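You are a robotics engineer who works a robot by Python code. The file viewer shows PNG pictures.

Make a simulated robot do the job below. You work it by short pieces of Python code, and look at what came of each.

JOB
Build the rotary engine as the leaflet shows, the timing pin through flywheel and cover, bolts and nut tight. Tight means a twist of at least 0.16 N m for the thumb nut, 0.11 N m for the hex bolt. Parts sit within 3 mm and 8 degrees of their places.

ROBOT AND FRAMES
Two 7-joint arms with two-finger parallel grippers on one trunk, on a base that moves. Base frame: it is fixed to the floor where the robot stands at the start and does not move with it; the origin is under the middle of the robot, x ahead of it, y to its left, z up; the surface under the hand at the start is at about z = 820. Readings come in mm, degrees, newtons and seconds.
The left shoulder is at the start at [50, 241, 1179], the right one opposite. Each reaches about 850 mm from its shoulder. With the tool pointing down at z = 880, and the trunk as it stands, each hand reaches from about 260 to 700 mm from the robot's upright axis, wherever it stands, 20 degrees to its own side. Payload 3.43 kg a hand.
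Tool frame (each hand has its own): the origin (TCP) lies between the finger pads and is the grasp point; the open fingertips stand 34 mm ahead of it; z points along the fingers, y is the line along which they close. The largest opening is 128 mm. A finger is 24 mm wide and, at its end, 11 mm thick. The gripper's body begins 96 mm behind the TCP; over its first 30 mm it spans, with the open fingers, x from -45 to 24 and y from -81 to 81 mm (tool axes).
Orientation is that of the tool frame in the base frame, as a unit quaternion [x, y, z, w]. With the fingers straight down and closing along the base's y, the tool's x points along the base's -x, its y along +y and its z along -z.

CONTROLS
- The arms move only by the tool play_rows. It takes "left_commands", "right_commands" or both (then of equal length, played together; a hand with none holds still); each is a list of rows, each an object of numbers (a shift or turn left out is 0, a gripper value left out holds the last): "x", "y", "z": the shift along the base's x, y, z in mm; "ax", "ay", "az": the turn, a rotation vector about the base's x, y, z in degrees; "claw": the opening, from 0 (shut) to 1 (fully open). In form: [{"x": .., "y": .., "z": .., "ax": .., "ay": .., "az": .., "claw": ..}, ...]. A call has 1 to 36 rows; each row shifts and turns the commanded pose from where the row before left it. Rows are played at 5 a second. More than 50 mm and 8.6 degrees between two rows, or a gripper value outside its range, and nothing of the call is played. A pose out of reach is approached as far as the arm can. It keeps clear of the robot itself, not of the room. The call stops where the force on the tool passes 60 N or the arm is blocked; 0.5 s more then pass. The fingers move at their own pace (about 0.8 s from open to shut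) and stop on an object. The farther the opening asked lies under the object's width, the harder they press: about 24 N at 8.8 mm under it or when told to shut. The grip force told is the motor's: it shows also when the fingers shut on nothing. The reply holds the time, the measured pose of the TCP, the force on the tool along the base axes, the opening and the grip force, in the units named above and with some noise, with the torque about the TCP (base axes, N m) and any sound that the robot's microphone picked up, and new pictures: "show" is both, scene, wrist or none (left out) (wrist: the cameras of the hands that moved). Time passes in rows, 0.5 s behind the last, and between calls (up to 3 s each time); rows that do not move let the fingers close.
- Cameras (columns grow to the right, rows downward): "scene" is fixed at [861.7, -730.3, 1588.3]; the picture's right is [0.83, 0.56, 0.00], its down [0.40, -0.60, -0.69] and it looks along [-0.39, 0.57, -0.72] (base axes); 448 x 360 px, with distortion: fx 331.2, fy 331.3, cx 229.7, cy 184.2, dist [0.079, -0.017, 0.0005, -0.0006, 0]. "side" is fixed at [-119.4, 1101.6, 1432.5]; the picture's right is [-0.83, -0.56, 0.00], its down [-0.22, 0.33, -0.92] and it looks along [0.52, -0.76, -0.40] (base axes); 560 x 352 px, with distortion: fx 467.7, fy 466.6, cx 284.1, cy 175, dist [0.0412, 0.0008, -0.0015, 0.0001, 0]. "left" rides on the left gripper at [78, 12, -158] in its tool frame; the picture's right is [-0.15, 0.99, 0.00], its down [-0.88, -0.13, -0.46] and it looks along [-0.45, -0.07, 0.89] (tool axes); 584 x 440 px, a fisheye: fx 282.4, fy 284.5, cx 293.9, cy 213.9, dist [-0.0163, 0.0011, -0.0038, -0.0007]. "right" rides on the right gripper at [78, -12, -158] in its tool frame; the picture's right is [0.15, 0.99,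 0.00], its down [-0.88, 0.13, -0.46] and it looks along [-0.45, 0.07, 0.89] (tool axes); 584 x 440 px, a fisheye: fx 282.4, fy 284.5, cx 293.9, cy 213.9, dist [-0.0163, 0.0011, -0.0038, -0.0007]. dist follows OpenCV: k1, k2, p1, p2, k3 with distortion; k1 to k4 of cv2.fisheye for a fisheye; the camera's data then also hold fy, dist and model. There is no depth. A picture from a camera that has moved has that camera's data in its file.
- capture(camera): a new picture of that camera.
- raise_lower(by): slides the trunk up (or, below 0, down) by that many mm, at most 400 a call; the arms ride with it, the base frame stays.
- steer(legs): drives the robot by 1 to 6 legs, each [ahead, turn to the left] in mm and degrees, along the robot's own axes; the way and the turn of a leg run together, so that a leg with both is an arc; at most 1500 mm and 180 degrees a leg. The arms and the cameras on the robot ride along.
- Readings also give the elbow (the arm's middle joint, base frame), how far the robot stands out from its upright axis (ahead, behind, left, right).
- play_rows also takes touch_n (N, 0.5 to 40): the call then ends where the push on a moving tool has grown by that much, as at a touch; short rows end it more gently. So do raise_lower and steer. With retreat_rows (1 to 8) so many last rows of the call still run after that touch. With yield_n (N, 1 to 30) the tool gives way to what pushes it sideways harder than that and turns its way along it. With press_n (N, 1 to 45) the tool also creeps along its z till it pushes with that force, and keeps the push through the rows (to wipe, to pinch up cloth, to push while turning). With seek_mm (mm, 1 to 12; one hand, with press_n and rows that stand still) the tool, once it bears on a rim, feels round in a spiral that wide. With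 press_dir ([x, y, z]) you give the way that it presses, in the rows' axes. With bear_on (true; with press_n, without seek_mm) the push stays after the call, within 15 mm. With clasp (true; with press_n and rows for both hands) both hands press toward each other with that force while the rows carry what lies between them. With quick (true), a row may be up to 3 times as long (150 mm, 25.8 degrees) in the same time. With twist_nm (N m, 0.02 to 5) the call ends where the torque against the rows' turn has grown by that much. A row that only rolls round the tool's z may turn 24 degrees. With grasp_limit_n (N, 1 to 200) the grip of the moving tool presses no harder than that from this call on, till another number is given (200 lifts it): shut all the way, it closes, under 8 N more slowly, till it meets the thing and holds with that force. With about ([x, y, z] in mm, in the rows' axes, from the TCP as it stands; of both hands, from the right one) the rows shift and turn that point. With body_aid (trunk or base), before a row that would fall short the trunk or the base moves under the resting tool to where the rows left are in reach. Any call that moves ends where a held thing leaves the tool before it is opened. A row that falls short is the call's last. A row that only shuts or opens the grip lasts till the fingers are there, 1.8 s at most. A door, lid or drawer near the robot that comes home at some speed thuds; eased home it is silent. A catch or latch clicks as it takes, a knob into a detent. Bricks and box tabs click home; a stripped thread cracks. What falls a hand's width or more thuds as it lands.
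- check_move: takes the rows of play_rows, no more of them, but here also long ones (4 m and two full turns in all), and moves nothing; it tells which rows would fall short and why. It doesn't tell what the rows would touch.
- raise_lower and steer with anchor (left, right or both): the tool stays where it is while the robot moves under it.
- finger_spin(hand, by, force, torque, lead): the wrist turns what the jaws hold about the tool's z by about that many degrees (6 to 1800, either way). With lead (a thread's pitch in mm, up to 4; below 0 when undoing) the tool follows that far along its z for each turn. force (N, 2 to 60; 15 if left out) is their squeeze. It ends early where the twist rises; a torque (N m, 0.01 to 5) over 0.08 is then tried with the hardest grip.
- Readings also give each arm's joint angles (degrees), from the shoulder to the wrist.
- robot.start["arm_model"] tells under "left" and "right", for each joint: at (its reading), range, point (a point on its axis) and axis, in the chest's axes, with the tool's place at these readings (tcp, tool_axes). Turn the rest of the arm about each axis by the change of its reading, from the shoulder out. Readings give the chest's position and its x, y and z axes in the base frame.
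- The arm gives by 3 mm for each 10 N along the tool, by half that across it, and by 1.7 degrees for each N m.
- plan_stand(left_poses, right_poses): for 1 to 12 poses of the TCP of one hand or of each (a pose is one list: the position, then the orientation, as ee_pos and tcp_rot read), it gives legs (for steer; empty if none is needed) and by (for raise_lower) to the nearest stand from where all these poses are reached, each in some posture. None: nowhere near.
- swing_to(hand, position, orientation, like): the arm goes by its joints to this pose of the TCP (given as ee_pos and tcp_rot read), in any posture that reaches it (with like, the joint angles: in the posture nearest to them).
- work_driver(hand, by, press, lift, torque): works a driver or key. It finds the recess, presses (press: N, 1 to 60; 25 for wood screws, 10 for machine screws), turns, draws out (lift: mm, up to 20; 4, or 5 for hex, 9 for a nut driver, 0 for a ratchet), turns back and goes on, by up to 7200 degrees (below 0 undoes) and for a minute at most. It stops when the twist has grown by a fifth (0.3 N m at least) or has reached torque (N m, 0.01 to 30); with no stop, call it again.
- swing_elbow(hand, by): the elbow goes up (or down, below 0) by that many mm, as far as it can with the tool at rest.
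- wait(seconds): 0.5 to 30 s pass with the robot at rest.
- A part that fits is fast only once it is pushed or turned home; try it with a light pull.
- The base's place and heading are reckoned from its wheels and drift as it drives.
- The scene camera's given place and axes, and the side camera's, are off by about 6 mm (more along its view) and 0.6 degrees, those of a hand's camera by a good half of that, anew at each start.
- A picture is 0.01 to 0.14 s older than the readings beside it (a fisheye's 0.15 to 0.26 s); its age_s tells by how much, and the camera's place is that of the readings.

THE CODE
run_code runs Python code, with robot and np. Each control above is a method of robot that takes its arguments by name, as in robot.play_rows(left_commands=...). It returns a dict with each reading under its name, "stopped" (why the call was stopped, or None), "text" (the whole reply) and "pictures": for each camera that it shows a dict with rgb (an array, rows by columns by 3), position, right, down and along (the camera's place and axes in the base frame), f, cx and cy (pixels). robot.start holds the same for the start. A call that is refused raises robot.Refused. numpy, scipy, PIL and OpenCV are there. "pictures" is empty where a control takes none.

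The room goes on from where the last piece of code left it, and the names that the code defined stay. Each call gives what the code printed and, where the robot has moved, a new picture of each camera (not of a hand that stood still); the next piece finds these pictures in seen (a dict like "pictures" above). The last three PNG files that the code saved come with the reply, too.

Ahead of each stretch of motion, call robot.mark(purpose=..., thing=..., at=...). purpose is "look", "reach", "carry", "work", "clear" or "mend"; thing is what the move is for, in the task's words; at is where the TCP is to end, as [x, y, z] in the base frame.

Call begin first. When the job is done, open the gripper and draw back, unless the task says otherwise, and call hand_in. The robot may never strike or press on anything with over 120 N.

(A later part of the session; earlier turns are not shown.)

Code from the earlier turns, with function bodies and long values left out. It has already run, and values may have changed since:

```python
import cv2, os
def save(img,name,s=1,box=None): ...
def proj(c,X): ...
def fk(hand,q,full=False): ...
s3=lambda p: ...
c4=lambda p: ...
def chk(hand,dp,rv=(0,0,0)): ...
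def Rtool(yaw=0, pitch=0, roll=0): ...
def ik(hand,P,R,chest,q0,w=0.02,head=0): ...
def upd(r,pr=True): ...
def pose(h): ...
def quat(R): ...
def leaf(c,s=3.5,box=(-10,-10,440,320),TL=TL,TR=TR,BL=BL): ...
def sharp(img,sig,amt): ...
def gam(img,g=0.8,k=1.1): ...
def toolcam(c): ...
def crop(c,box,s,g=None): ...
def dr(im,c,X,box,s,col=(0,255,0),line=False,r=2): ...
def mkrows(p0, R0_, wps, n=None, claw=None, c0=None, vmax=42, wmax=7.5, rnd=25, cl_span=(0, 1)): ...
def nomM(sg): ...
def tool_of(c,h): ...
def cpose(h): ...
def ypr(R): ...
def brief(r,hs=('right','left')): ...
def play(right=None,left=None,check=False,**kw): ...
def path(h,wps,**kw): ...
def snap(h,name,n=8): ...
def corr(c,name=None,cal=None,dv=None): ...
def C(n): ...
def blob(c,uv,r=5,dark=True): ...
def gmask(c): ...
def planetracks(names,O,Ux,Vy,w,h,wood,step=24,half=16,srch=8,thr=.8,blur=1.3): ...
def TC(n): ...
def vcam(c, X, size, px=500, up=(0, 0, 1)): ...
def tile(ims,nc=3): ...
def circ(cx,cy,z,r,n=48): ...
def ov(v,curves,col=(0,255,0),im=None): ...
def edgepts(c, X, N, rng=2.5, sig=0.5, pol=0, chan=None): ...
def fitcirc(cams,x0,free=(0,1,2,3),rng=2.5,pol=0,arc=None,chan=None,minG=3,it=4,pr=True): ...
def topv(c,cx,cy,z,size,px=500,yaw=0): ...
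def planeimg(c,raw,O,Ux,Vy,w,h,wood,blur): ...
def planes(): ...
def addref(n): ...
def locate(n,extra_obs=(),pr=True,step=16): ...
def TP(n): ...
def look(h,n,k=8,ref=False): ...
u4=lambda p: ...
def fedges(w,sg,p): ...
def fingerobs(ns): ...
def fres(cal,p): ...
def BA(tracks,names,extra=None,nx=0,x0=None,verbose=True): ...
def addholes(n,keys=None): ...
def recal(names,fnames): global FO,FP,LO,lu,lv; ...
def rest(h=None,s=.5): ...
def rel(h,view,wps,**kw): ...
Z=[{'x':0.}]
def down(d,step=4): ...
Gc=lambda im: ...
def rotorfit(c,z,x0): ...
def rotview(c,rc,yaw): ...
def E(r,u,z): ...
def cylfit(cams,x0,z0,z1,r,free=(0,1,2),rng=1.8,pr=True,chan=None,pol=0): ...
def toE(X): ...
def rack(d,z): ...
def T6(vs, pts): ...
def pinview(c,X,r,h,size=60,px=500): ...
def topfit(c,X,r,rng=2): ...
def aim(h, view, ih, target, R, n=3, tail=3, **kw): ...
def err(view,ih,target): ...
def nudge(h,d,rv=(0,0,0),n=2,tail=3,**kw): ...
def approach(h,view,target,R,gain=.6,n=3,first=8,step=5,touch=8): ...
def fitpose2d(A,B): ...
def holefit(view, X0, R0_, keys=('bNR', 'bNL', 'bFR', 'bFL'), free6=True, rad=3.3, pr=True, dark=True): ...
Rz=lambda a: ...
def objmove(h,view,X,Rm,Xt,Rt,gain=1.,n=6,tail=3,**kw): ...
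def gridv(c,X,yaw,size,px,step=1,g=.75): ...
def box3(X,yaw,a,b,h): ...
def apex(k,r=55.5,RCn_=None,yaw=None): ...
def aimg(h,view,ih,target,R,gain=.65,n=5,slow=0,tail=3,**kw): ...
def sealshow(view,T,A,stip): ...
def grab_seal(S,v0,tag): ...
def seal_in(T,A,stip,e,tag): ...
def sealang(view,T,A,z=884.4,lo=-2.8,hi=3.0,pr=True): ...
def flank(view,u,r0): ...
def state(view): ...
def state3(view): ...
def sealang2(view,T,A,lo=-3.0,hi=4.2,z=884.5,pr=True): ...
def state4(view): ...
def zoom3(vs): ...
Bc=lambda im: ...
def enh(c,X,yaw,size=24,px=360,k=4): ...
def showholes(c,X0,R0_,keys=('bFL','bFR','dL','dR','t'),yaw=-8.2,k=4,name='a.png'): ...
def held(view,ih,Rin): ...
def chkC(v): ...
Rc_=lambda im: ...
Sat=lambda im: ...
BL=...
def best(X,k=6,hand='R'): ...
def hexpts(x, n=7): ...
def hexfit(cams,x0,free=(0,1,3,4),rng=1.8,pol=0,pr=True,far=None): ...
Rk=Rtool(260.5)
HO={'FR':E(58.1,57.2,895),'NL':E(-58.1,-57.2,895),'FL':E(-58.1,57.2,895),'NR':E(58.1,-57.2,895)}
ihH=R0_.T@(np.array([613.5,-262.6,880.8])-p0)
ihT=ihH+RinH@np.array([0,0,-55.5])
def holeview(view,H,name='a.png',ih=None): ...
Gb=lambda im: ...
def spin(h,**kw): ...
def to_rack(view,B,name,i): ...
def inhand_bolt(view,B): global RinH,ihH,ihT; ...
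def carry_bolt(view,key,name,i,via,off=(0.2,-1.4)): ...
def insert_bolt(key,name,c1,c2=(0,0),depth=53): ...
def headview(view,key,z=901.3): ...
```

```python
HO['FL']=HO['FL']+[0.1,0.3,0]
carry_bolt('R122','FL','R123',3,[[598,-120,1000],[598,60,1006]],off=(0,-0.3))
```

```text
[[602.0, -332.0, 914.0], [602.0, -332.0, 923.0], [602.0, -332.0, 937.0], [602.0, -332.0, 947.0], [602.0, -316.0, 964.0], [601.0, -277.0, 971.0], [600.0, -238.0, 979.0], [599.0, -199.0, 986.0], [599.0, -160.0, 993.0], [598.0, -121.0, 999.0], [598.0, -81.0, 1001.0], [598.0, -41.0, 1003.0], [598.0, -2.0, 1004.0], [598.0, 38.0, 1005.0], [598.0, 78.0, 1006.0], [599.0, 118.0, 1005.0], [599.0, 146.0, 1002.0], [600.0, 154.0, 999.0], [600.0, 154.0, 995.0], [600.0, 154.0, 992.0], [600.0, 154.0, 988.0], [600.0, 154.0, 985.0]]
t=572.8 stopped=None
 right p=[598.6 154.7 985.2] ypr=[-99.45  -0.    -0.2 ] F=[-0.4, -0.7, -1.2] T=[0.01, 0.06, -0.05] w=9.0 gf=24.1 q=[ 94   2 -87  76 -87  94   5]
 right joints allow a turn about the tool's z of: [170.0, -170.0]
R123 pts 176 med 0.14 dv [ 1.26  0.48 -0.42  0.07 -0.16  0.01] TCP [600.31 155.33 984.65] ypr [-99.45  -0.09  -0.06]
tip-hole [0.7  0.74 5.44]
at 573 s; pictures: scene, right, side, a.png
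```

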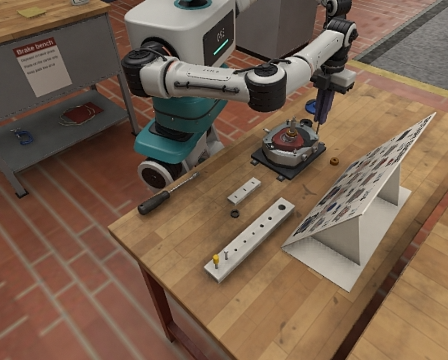

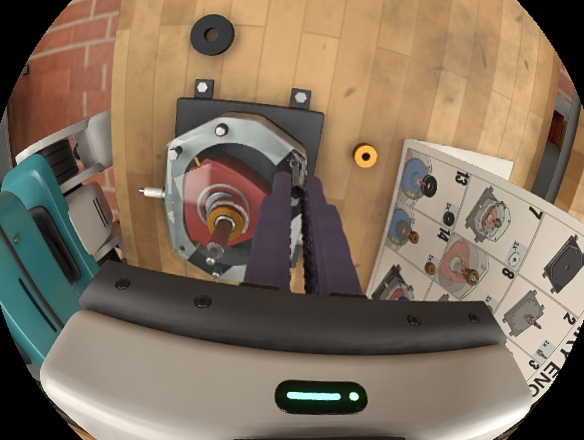

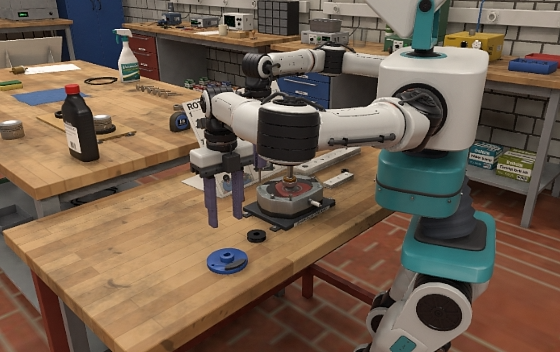

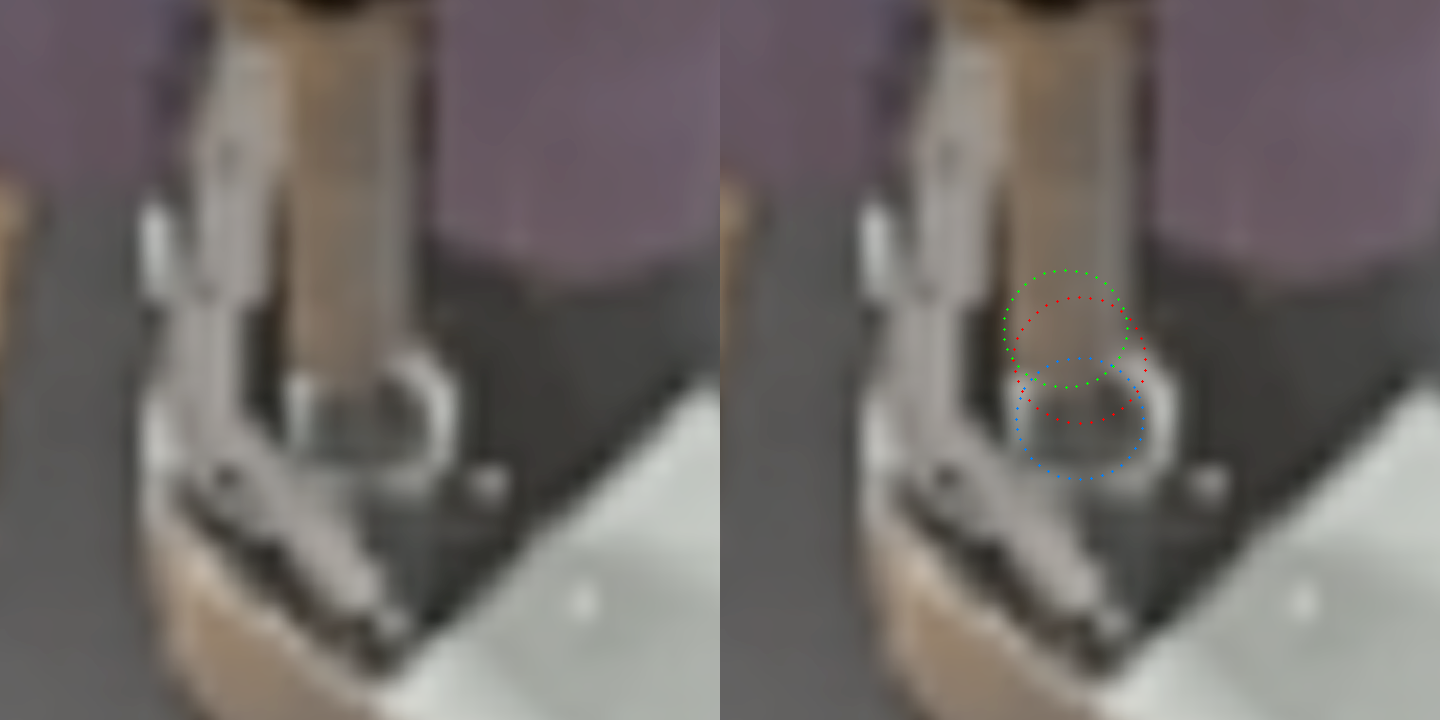

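```python
HO['FL']=HO['FL']+[-0.3,-0.1,0]
insert_bolt('FL','R124',(-0.75,-0.55),(0,0),depth=56)
```

```text
t=577.0 stopped=stopped in row 19 (right hand): the force on the tool changed by as much as was asked; the commanded pose now lies on the row's line, as far along as the tool got
 right p=[599.2 154.6 933.8] ypr=[-99.54  -0.08  -0.06] F=[-0.3, -1.0, 0.3] T=[-0.03, -0.02, 0.04] w=9.0 gf=24.0 q=[ 90   2 -90  77 -90  90   5]
 right joints allow a turn about the tool's z of: [160.0, -170.0] | stopped in row 19 (right hand): the force on the tool changed by as much as was asked; the commanded pose now lies on the row's line, as far along as the tool got
R124 pts 124 med 0.17 dv [ 0.06 -0.15 -0.45 -0.07  0.05  0.11] TCP [599.27 154.27 933.43] ypr [-99.43  -0.    -0.1 ]
tip [ -0.13  -0.34 -45.79] head [-0.07 -0.37  9.71]
at 577 s; pictures: scene, right, side, a.png
```

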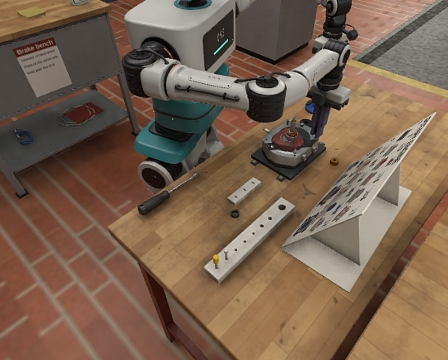

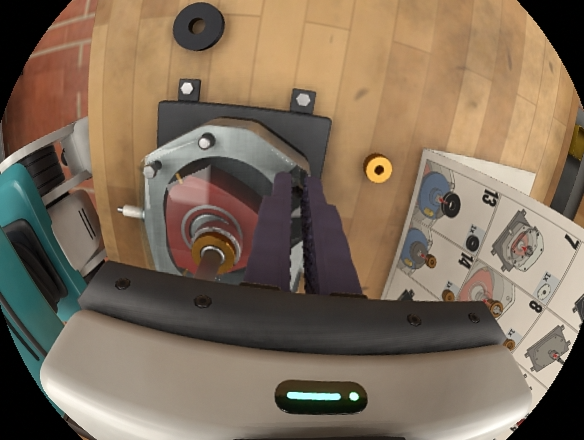

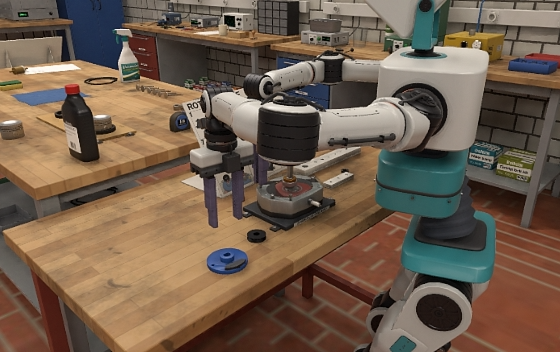

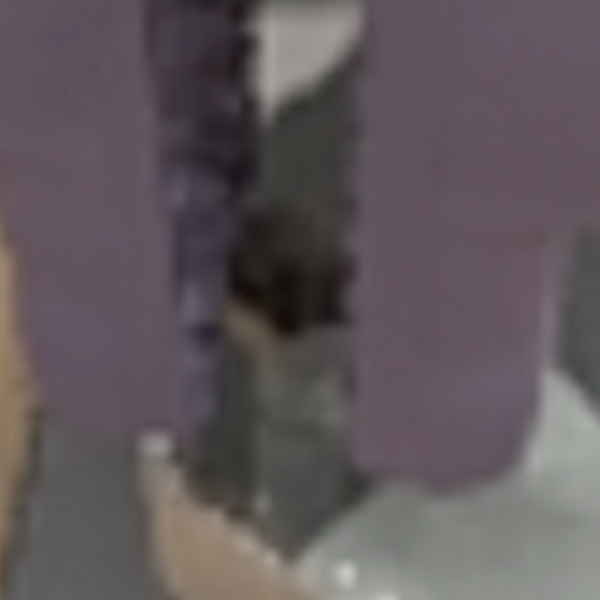

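```python
robot.mark(purpose='work',thing='hex bolt 3',at=[599.3,154.3,930.])
r=spin('right',by=1440,lead=0.8,torque=0.06,force=24); print(r['stopped'])
look('right','R125'); headview('R125','FL')
```

```text
t: 643.6
right_ee_pos: [598.7, 154.4, 930.5]
right_tcp_rot: [0.864, -0.504, -0.004, 0.002]
right_wrist_force: [-0.4, 0.1, -0.2]
right_mean force: [0.05, 0.0, -0.16]
right_wrist_torque: [-0.04, 0.03, -0.01]
right_grip_width: 15.8
right_grasp_force: 0.1
right_joint angles: [89.1, 2.4, -90.5, 76.7, -90.3, 89.3, 146.0]
right_elbow: [556.8, -146.4, 1172.0]
stops so far: 2, the hardest at 83 N
fingers rolled: 1220.0
strokes: 8
None
R125 pts 152 med 0.19 dv [ 0.73  0.54 -0.87 -0.01  0.04  0.08] TCP [598.89 154.42 930.34] ypr [119.73   0.24   0.4 ]
at 644 s; pictures: scene, right, side, a.png
```

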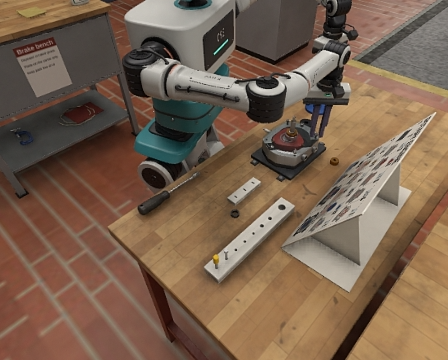

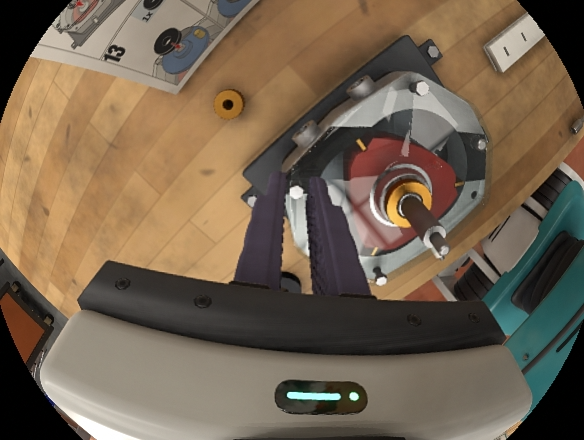

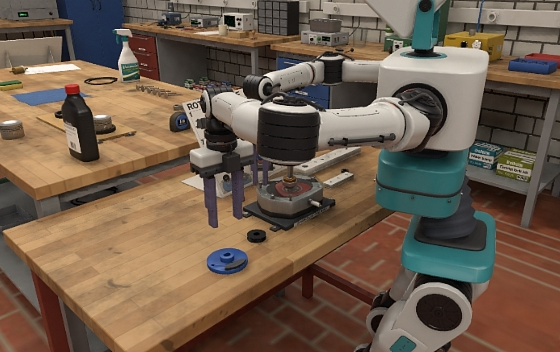

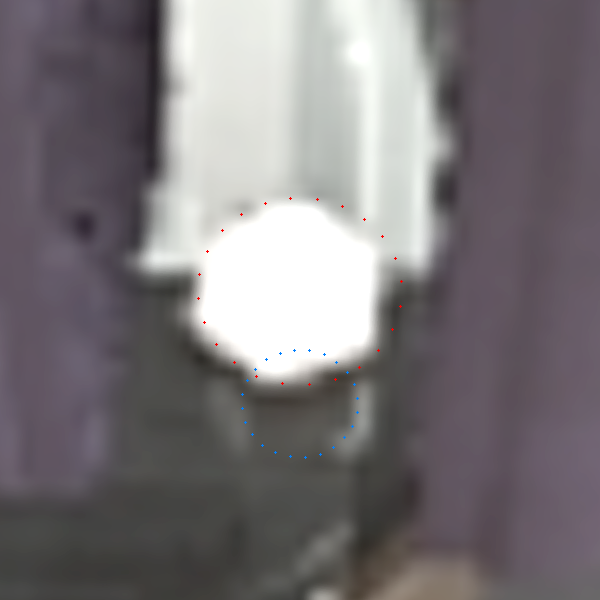

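```python
BL[3]=np.array([596.1,-366.4,880.8]); VIA=[([603,60,972],Rtool(150)),([602,-130,965],Rtool(215))]
x=to_rack('R125',BL[3],'R126',4)
```

```text
[[599.0, 154.0, 941.0], [599.0, 149.0, 964.0], [600.0, 127.0, 967.0], [601.0, 105.0, 969.0], [602.0, 82.0, 970.0], [603.0, 59.0, 972.0], [603.0, 37.0, 971.0], [603.0, 16.0, 970.0], [603.0, -6.0, 970.0], [603.0, -27.0, 969.0], [602.0, -49.0, 968.0], [602.0, -70.0, 967.0], [602.0, -92.0, 966.0], [602.0, -113.0, 966.0], [602.0, -137.0, 964.0], [601.0, -170.0, 962.0], [600.0, -204.0, 959.0], [599.0, -237.0, 956.0], [598.0, -270.0, 953.0], [597.0, -304.0, 951.0], [596.0, -338.0, 946.0], [596.0, -361.0, 933.0], [596.0, -365.0, 926.0]]
t=648.9 stopped=None
 right p=[ 597.1 -366.9  926.9] ypr=[-99.54   0.1   -0.33] F=[-0.6, -0.4, 0.0] T=[-0.01, -0.01, -0.02] w=28.2 gf=0.0 q=[ 81  90 -83 112 -91  88 -48]
 right joints allow a turn about the tool's z of: [220.0, -120.0]
R126 pts 109 med 0.24 dv [-1.5  -0.58 -1.29  0.1  -0.04 -0.03] TCP [ 595.68 -367.17  925.46] ypr [-99.57   0.    -0.3 ]
hex [ 596.09 -366.5   880.8     4.89  -11.17] n 28 med 0.09
at 649 s; pictures: scene, right, side, a.png
```

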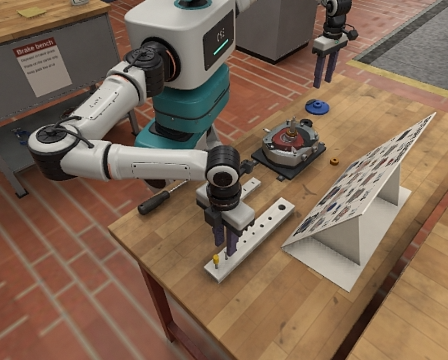

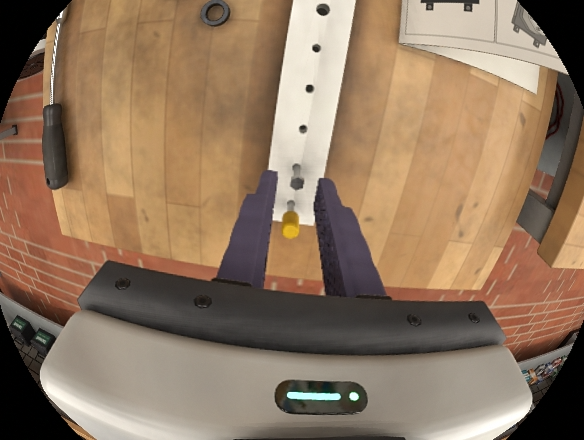

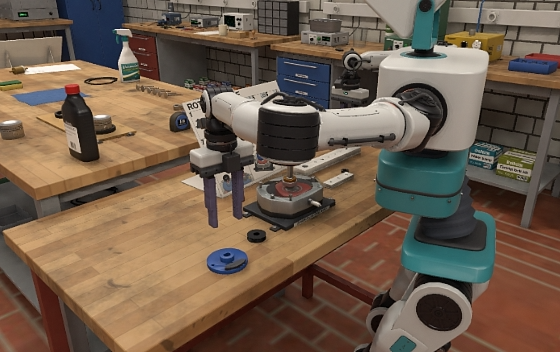

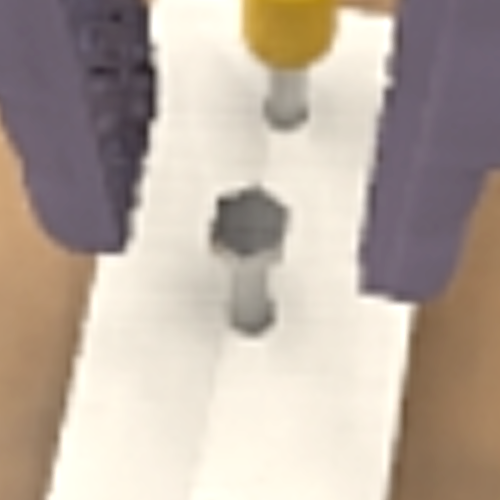

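```python
approach('right','R126',[596.1,-366.45,909.2],Rk,gain=.6,first=7,step=3,touch=6)
look('right','R127'); x=hexfit([C('R127')],[*BL[3],5,-9.5],free=(0,1,3,4),pol=1,far=0.6)
```

```text
t=650.9 stopped=None
 right p=[ 595.3 -365.7  911.7] ypr=[-99.55   0.25  -0.35] F=[1.2, -0.2, 0.0] T=[-0.02, -0.01, -0.03] w=28.2 gf=0.1 q=[ 79  90 -84 112 -92  85 -47]
 right joints allow a turn about the tool's z of: [220.0, -120.0]
R127 pts 91 med 0.26 dv [-0.25 -0.01 -1.47  0.18 -0.11 -0.03] TCP [ 595.29 -365.17  909.96] ypr [-99.58   0.05  -0.26]
hex [ 595.99 -366.59  880.8     4.81   -5.65] n 28 med 0.07
at 651 s; pictures: scene, right, side
```

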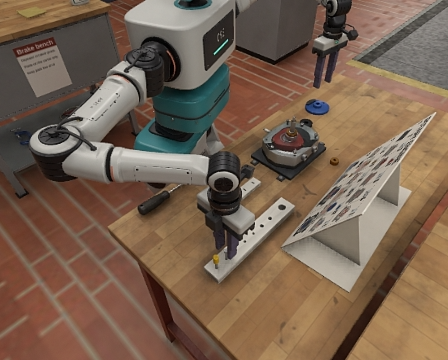

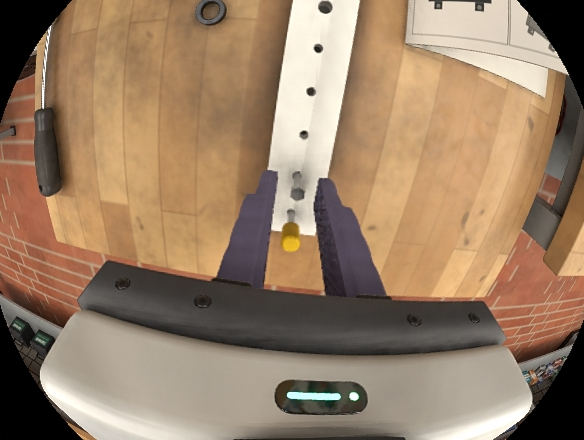

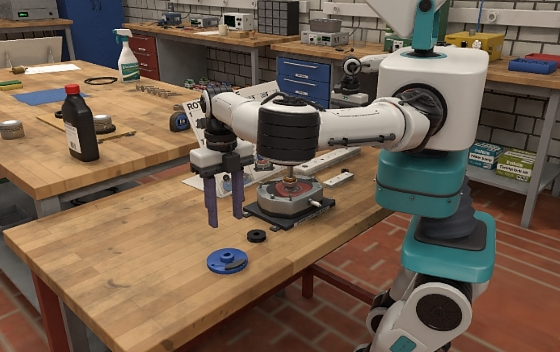

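```python
play(right=[dict(x=0.4,y=-0.6,z=-0.6,claw=20/128),{'claw':0.}]+Z*2)
look('right','R128')
inhand_bolt('R128',np.array([596.05,-366.5,880.8]))
```

```text
t=652.5 stopped=None
 right p=[ 595.5 -365.3  909.2] ypr=[-99.45  -0.23   0.04] F=[0.5, 0.1, -0.3] T=[-0.01, -0.02, 0.01] w=9.1 gf=24.1 q=[ 79  90 -85 112 -92  84 -48]
 right joints allow a turn about the tool's z of: [220.0, -120.0]
R128 pts 92 med 0.26 dv [-0.05 -0.59 -0.42  0.07 -0.06 -0.12] TCP [ 595.42 -365.72  908.68] ypr [-99.58  -0.31   0.09]
ihH [-0.82   0.706 27.875] ihT [-1.121  0.621 83.374]
at 653 s; pictures: scene, right, side, a.png
```

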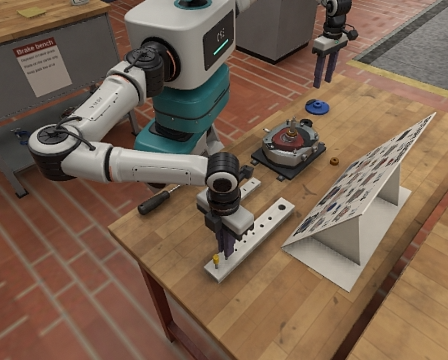

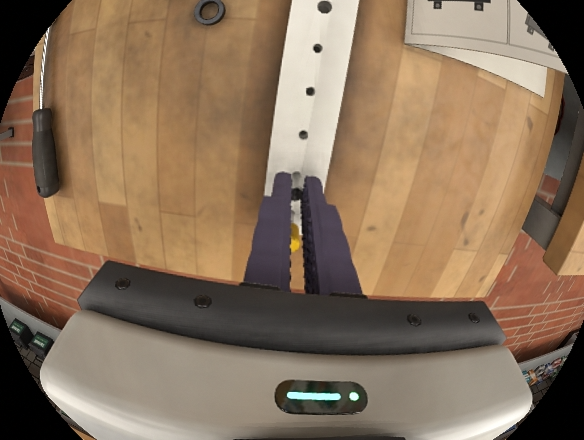

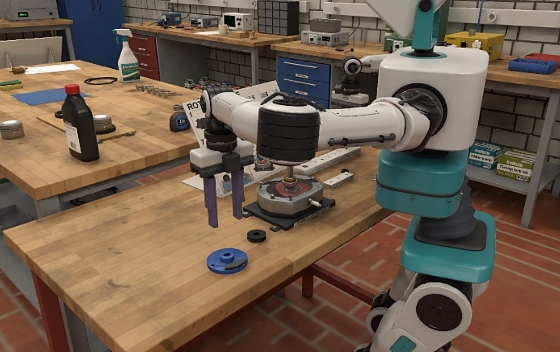

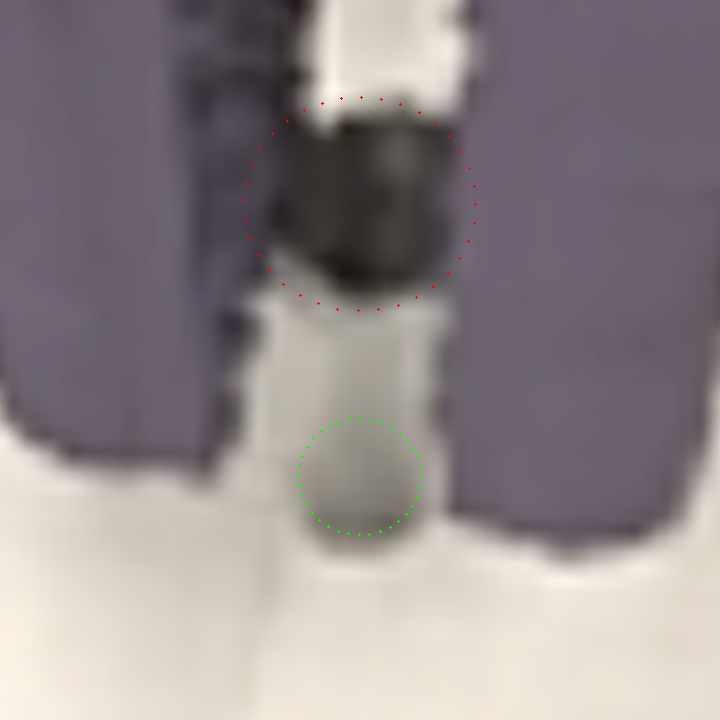

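```python
ihH[1]=0.1; HO['NR']=E(58.1,-57.2,895)+[0.1,0.3,0]
carry_bolt('R128','NR','R129',4,[[545,-150,995]],off=(-0.6,-0.3))
```

```text
[[595.0, -366.0, 913.0], [595.0, -366.0, 922.0], [595.0, -366.0, 936.0], [595.0, -365.0, 946.0], [592.0, -350.0, 963.0], [583.0, -312.0, 969.0], [574.0, -274.0, 975.0], [565.0, -236.0, 981.0], [556.0, -198.0, 987.0], [547.0, -160.0, 993.0], [534.0, -122.0, 996.0], [520.0, -85.0, 998.0], [506.0, -49.0, 999.0], [491.0, -12.0, 1001.0], [477.0, 25.0, 1003.0], [468.0, 52.0, 1001.0], [466.0, 60.0, 998.0], [466.0, 60.0, 994.0], [466.0, 60.0, 991.0], [466.0, 60.0, 987.0], [466.0, 60.0, 984.0]]
t=657.4 stopped=None
 right p=[469.4  60.4 986. ] ypr=[-99.55  -0.01  -0.14] F=[-0.2, 0.0, -0.9] T=[0.02, -0.02, 0.0] w=9.1 gf=23.7 q=[ 95  17 -86 118 -83  93  32]
 right joints allow a turn about the tool's z of: [140.0, -200.0]
R129 pts 112 med 0.19 dv [-1.21  0.84 -0.26 -0.04  0.11  0.02] TCP [467.87  61.09 985.76] ypr [-99.53   0.05  -0.24]
tip-hole [0.42 0.66 7.38]
at 657 s; pictures: scene, right, side, a.png
```

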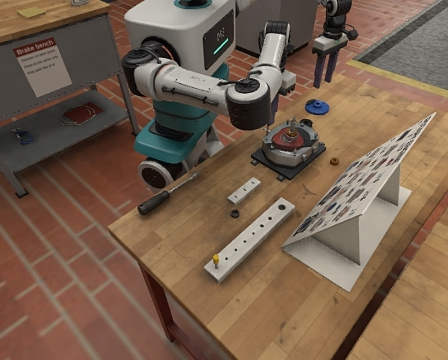

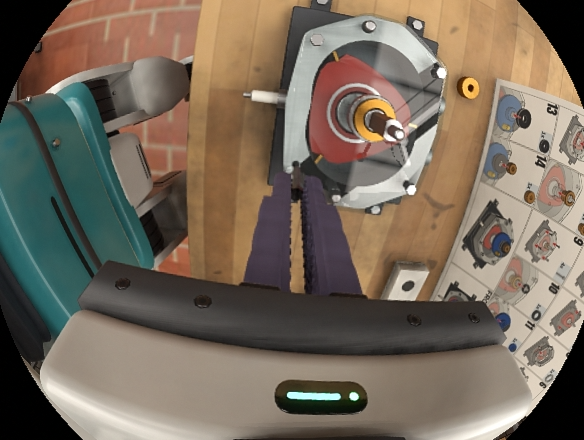

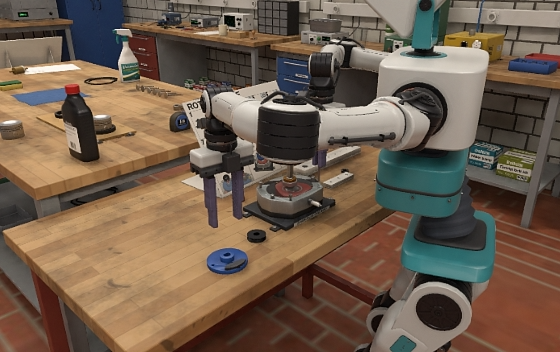

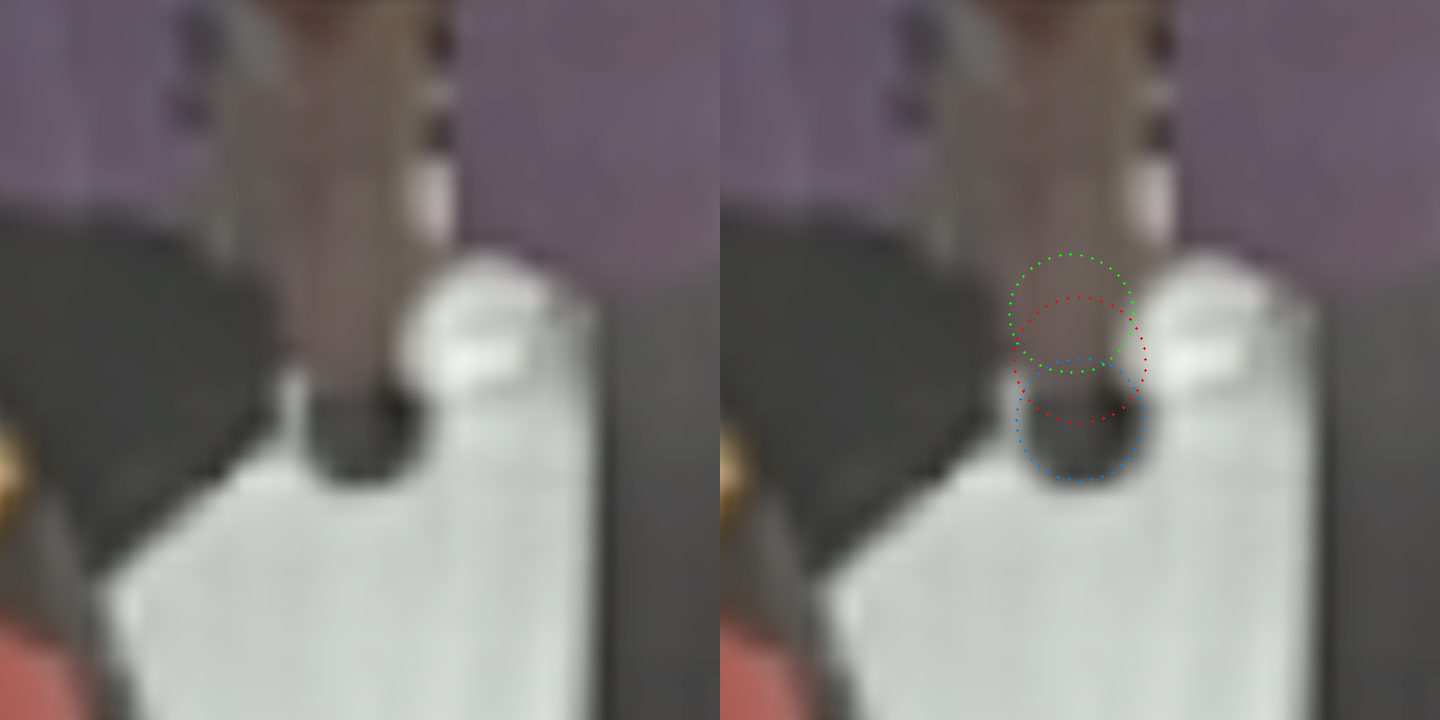

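```python
ihT[0]+=0.95; ihT[1]+=0.25; HO['NR']+=[-0.1,0.2,0]
nudge('right',[-0.5,-1.0,-4.2],n=3,touch_n=4)
look('right','R130'); holeview('R130',HO['NR'],ih=ihT)
```

```text
t=658.8 stopped=None
 right p=[467.8  59.4 983. ] ypr=[-99.54   0.06  -0.27] F=[-0.7, 0.1, -0.5] T=[-0.03, 0.03, 0.01] w=9.1 gf=24.1 q=[ 95  18 -86 118 -83  92  32]
 right joints allow a turn about the tool's z of: [140.0, -200.0]
R130 pts 106 med 0.18 dv [-0.29  0.59 -0.97 -0.   -0.   -0.01] TCP [467.47  60.01 982.07] ypr [-99.55   0.06  -0.27]
tip-hole [0.47 0.26 3.69]
at 659 s; pictures: scene, right, side, a.png
```

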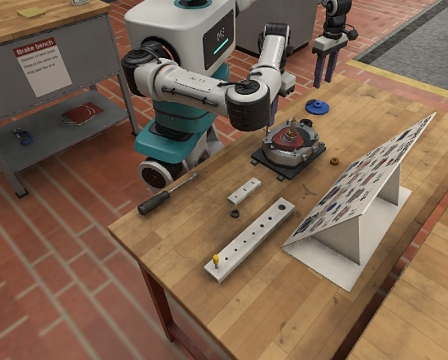

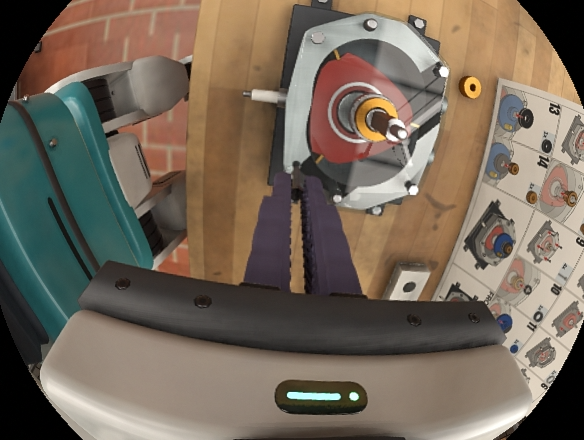

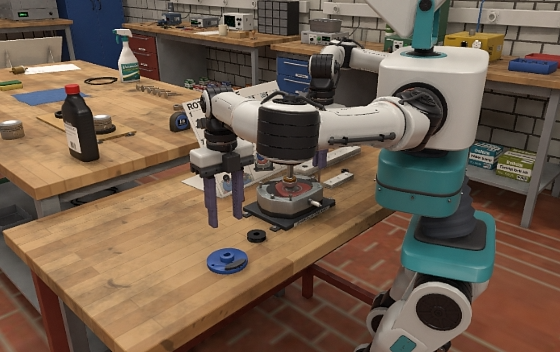

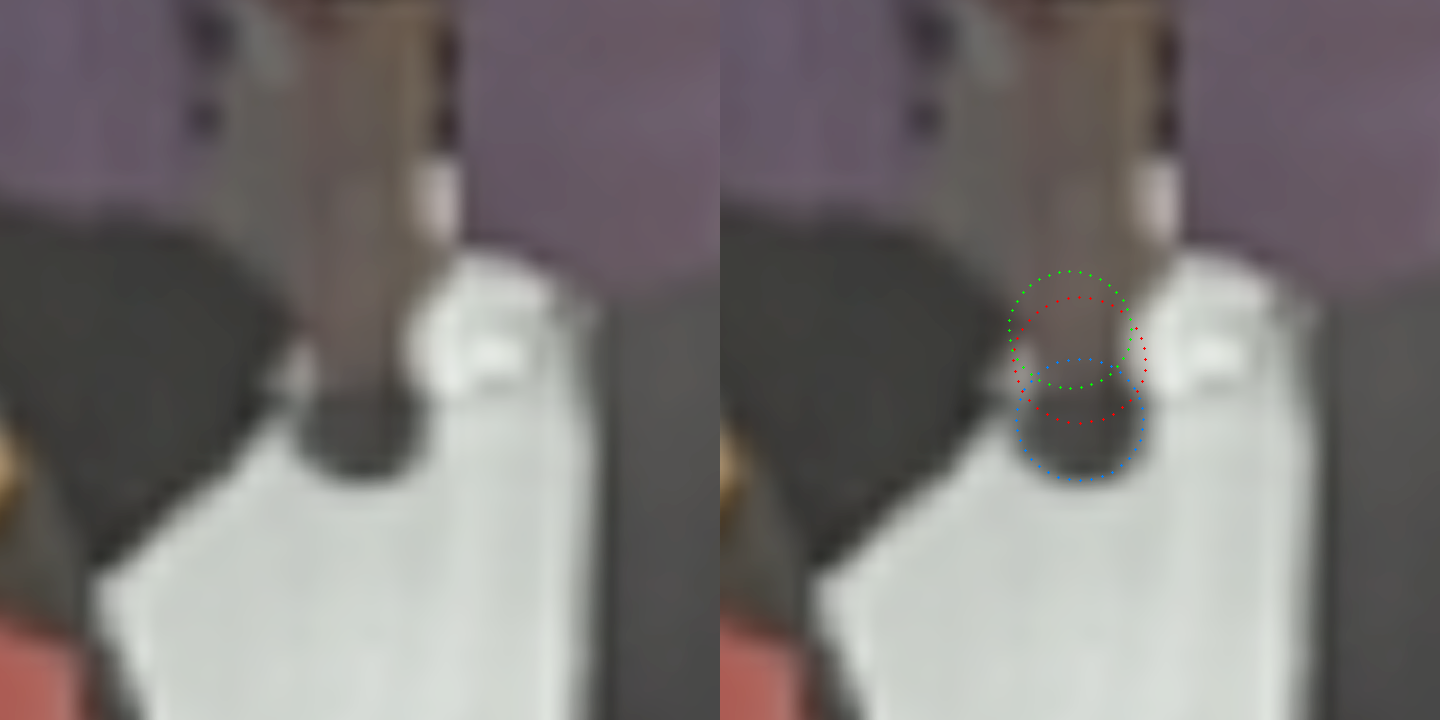

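```python
insert_bolt('NR','R131',(-0.2,-0.15),(0.2,0.1),depth=54)
```

```text
t=663.0 stopped=stopped in row 19 (right hand): the force on the tool changed by as much as was asked; the commanded pose now lies on the row's line, as far along as the tool got
 right p=[466.8  59.5 933. ] ypr=[-99.52   0.11  -0.23] F=[-0.4, -0.3, 0.2] T=[-0.04, -0.06, 0.02] w=9.1 gf=24.1 q=[ 90  18 -91 119 -91  89  32]
 right joints allow a turn about the tool's z of: [140.0, -200.0] | stopped in row 19 (right hand): the force on the tool changed by as much as was asked; the commanded pose now lies on the row's line, as far along as the tool got
R131 pts 53 med 0.17 dv [ 0.79  0.65 -0.35 -0.03 -0.08 -0.05] TCP [467.73  60.06 932.69] ypr [-99.57   0.12  -0.15]
tip [  0.89   0.19 -45.69] head [ 0.19 -0.23  9.81]
at 663 s; pictures: scene, right, side, a.png
```

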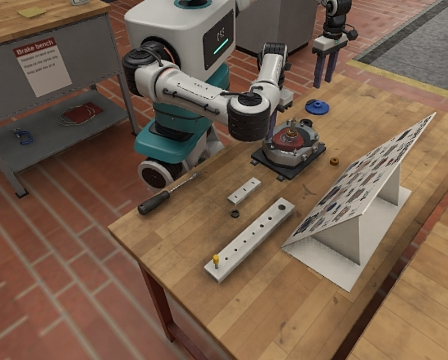

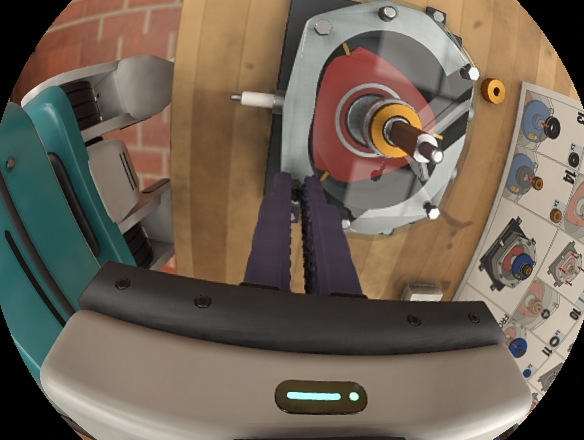

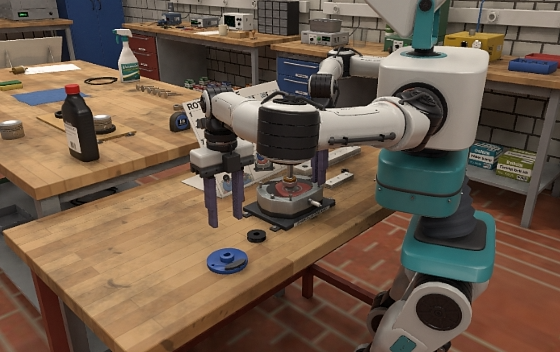

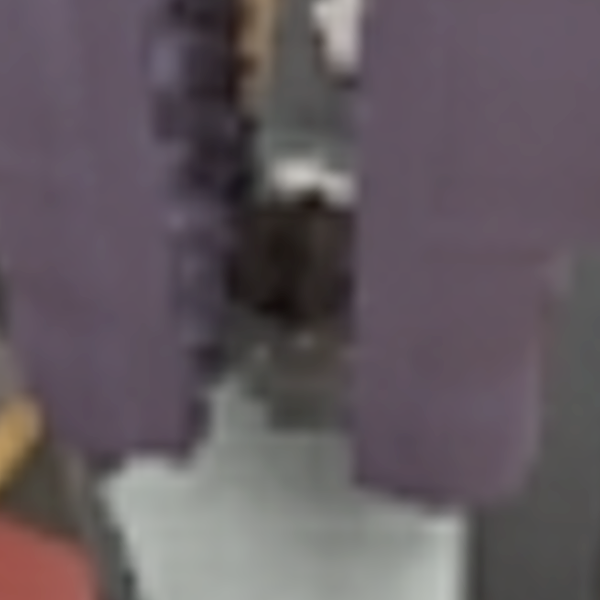

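```python
robot.mark(purpose='work',thing='hex bolt 4',at=[467.7,60,930.])
r=spin('right',by=1440,lead=0.7,torque=0.06,force=24); print(r['stopped'])
look('right','R132'); headview('R132','NR')
```

```text
t: 727.9
right_ee_pos: [467.8, 57.6, 930.4]
right_tcp_rot: [0.942, 0.335, -0.005, -0.007]
right_wrist_force: [0.9, -0.2, 0.0]
right_mean force: [-0.05, 0.05, 0.18]
right_wrist_torque: [-0.02, -0.01, 0.01]
right_grip_width: 15.9
right_grasp_force: 0.1
right_joint angles: [80.5, 18.1, -83.5, 119.1, -95.7, 96.5, 72.3]
right_elbow: [561.2, -229.5, 1129.2]
stops so far: 2, the hardest at 83 N
fingers rolled: 987.0
strokes: 8
stopped: the twist at the wrist rose to the torque asked for
the twist at the wrist rose to the torque asked for
R132 pts 60 med 0.17 dv [ 0.15  0.46 -1.5  -0.01 -0.03 -0.04] TCP [468.1   58.41 930.37] ypr [-140.86    0.25   -0.99]
at 728 s; pictures: scene, right, side, a.png
```

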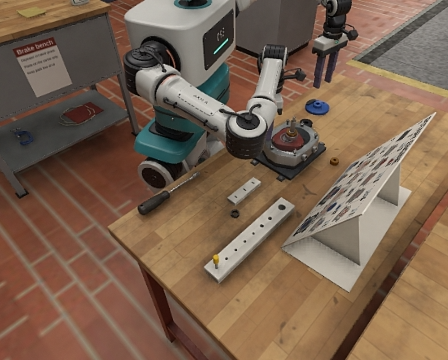

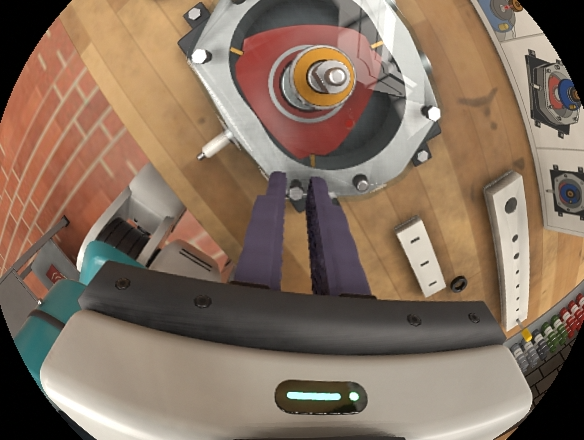

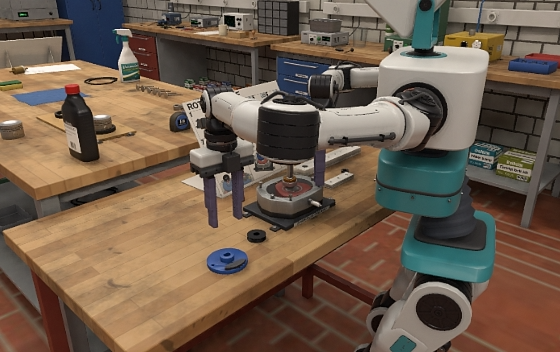

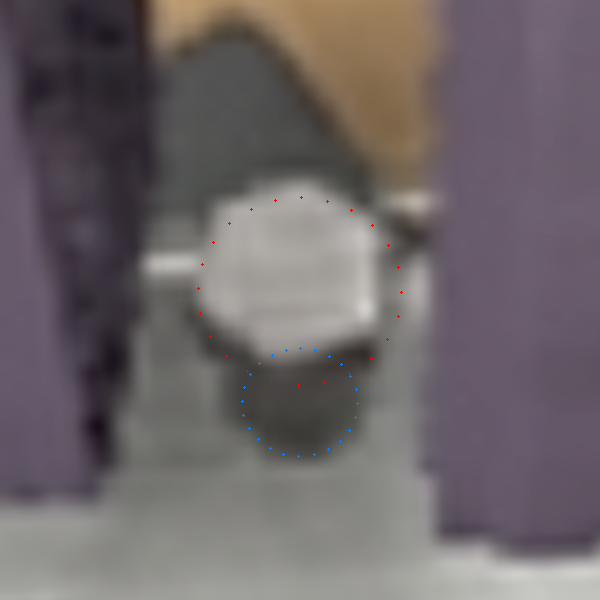

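```python
VS={'FR':('R125','R129','R131','R132','R104'),'NL':('R123','R124','R125','R131','R132'),'FL':('R125','R129','R131','R130','R132'),'NR':('R132',)}
ims=[]
for k in ('FR','NL','FL'):
    H=HO[k]
    for n in VS[k]:
        v=vcam(C(n),H+[0,0,5],26,312); im=gam(v['rgb']).copy()
        for XX,col in ((circ(H[0],H[1],901.3,5.4,n=24),(255,0,0)),(circ(H[0],H[1],895,5.4,n=24),(0,255,0)),(circ(H[0],H[1],885,3.3,n=24),(0,128,255))):
            for u in proj(v,XX): cv2.circle(im,(int(round(u[0])),int(round(u[1]))),1,col,-1)
        cv2.putText(im,k+' '+n,(5,15),0,.5,(255,255,0),1); ims.append(im)
save(tile(ims,5),'a.png')
```

```text
at 728 s; pictures: a.png
```

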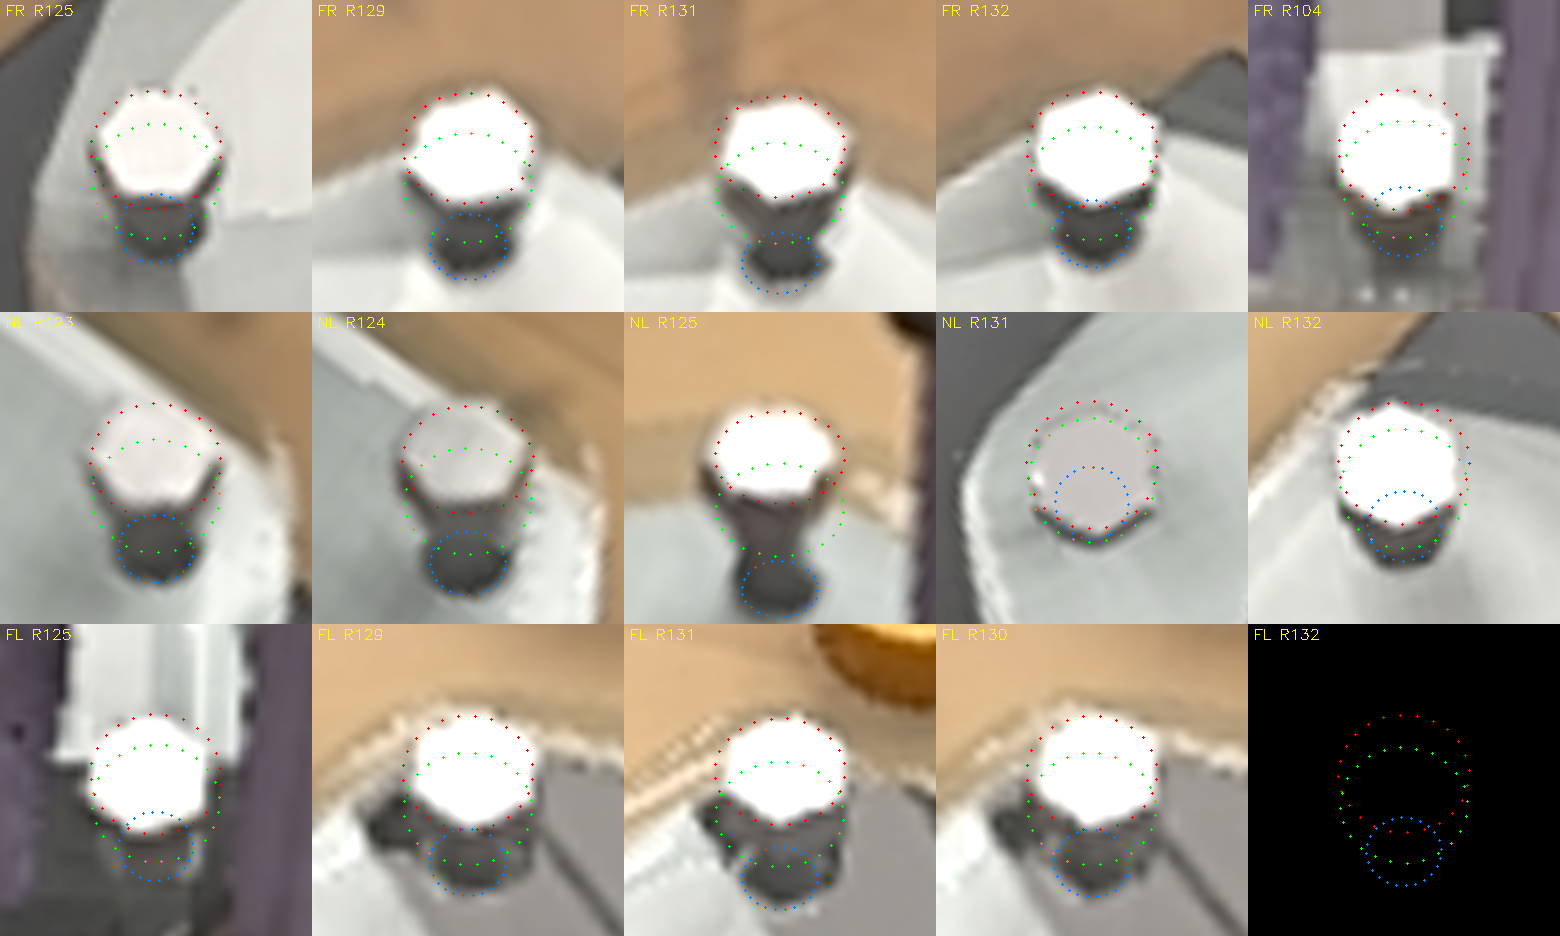

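```python
def hexwire(im,v,X,ang,hs,ap=5.0):
    for h,col in hs:
        P=np.array([[X[0]+ap/.866*np.cos(np.radians(ang+30+60*k)),X[1]+ap/.866*np.sin(np.radians(ang+30+60*k)),X[2]-h] for k in range(7)])
        PP=np.vstack([np.linspace(P[k],P[k+1],7) for k in range(6)])
        for u in proj(v,PP): cv2.circle(im,(int(round(u[0])),int(round(u[1]))),1,col,-1)
ims=[]
for n,B in (('R87',[613.5,-262.6,880.8]),('R88',[613.5,-262.6,880.8]),('R87',[607.65,-297.1,880.8]),('R87',[601.9,-331.8,880.8]),('R25',[596.05,-366.5,880.8]),('R17',[596.05,-366.5,880.8]),('R95',[601.9,-331.8,880.8]),('R94',[601.9,-331.8,880.8])):
    B=np.array(B); v=vcam(C(n),B-[0,0,4],24,400); im=v['rgb'].copy()
    hexwire(im,v,B,-9.5,((0,(255,0,0)),(4,(0,255,0)),(6,(0,128,255)))); ims.append(im)
save(tile(ims,4),'a.png')
ims=[]
for n,B in (('R87',[613.5,-262.6,880.8]),('R88',[613.5,-262.6,880.8]),('R87',[607.65,-297.1,880.8]),('R87',[601.9,-331.8,880.8]),('R25',[596.05,-366.5,880.8]),('R17',[596.05,-366.5,880.8]),('R95',[601.9,-331.8,880.8]),('R94',[601.9,-331.8,880.8])):
    B=np.array(B); v=vcam(C(n),B-[0,0,4],24,400); ims.append(v['rgb'].copy())
save(tile(ims,4),'b.png')
```

```text
at 728 s; pictures: a.png, b.png
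```

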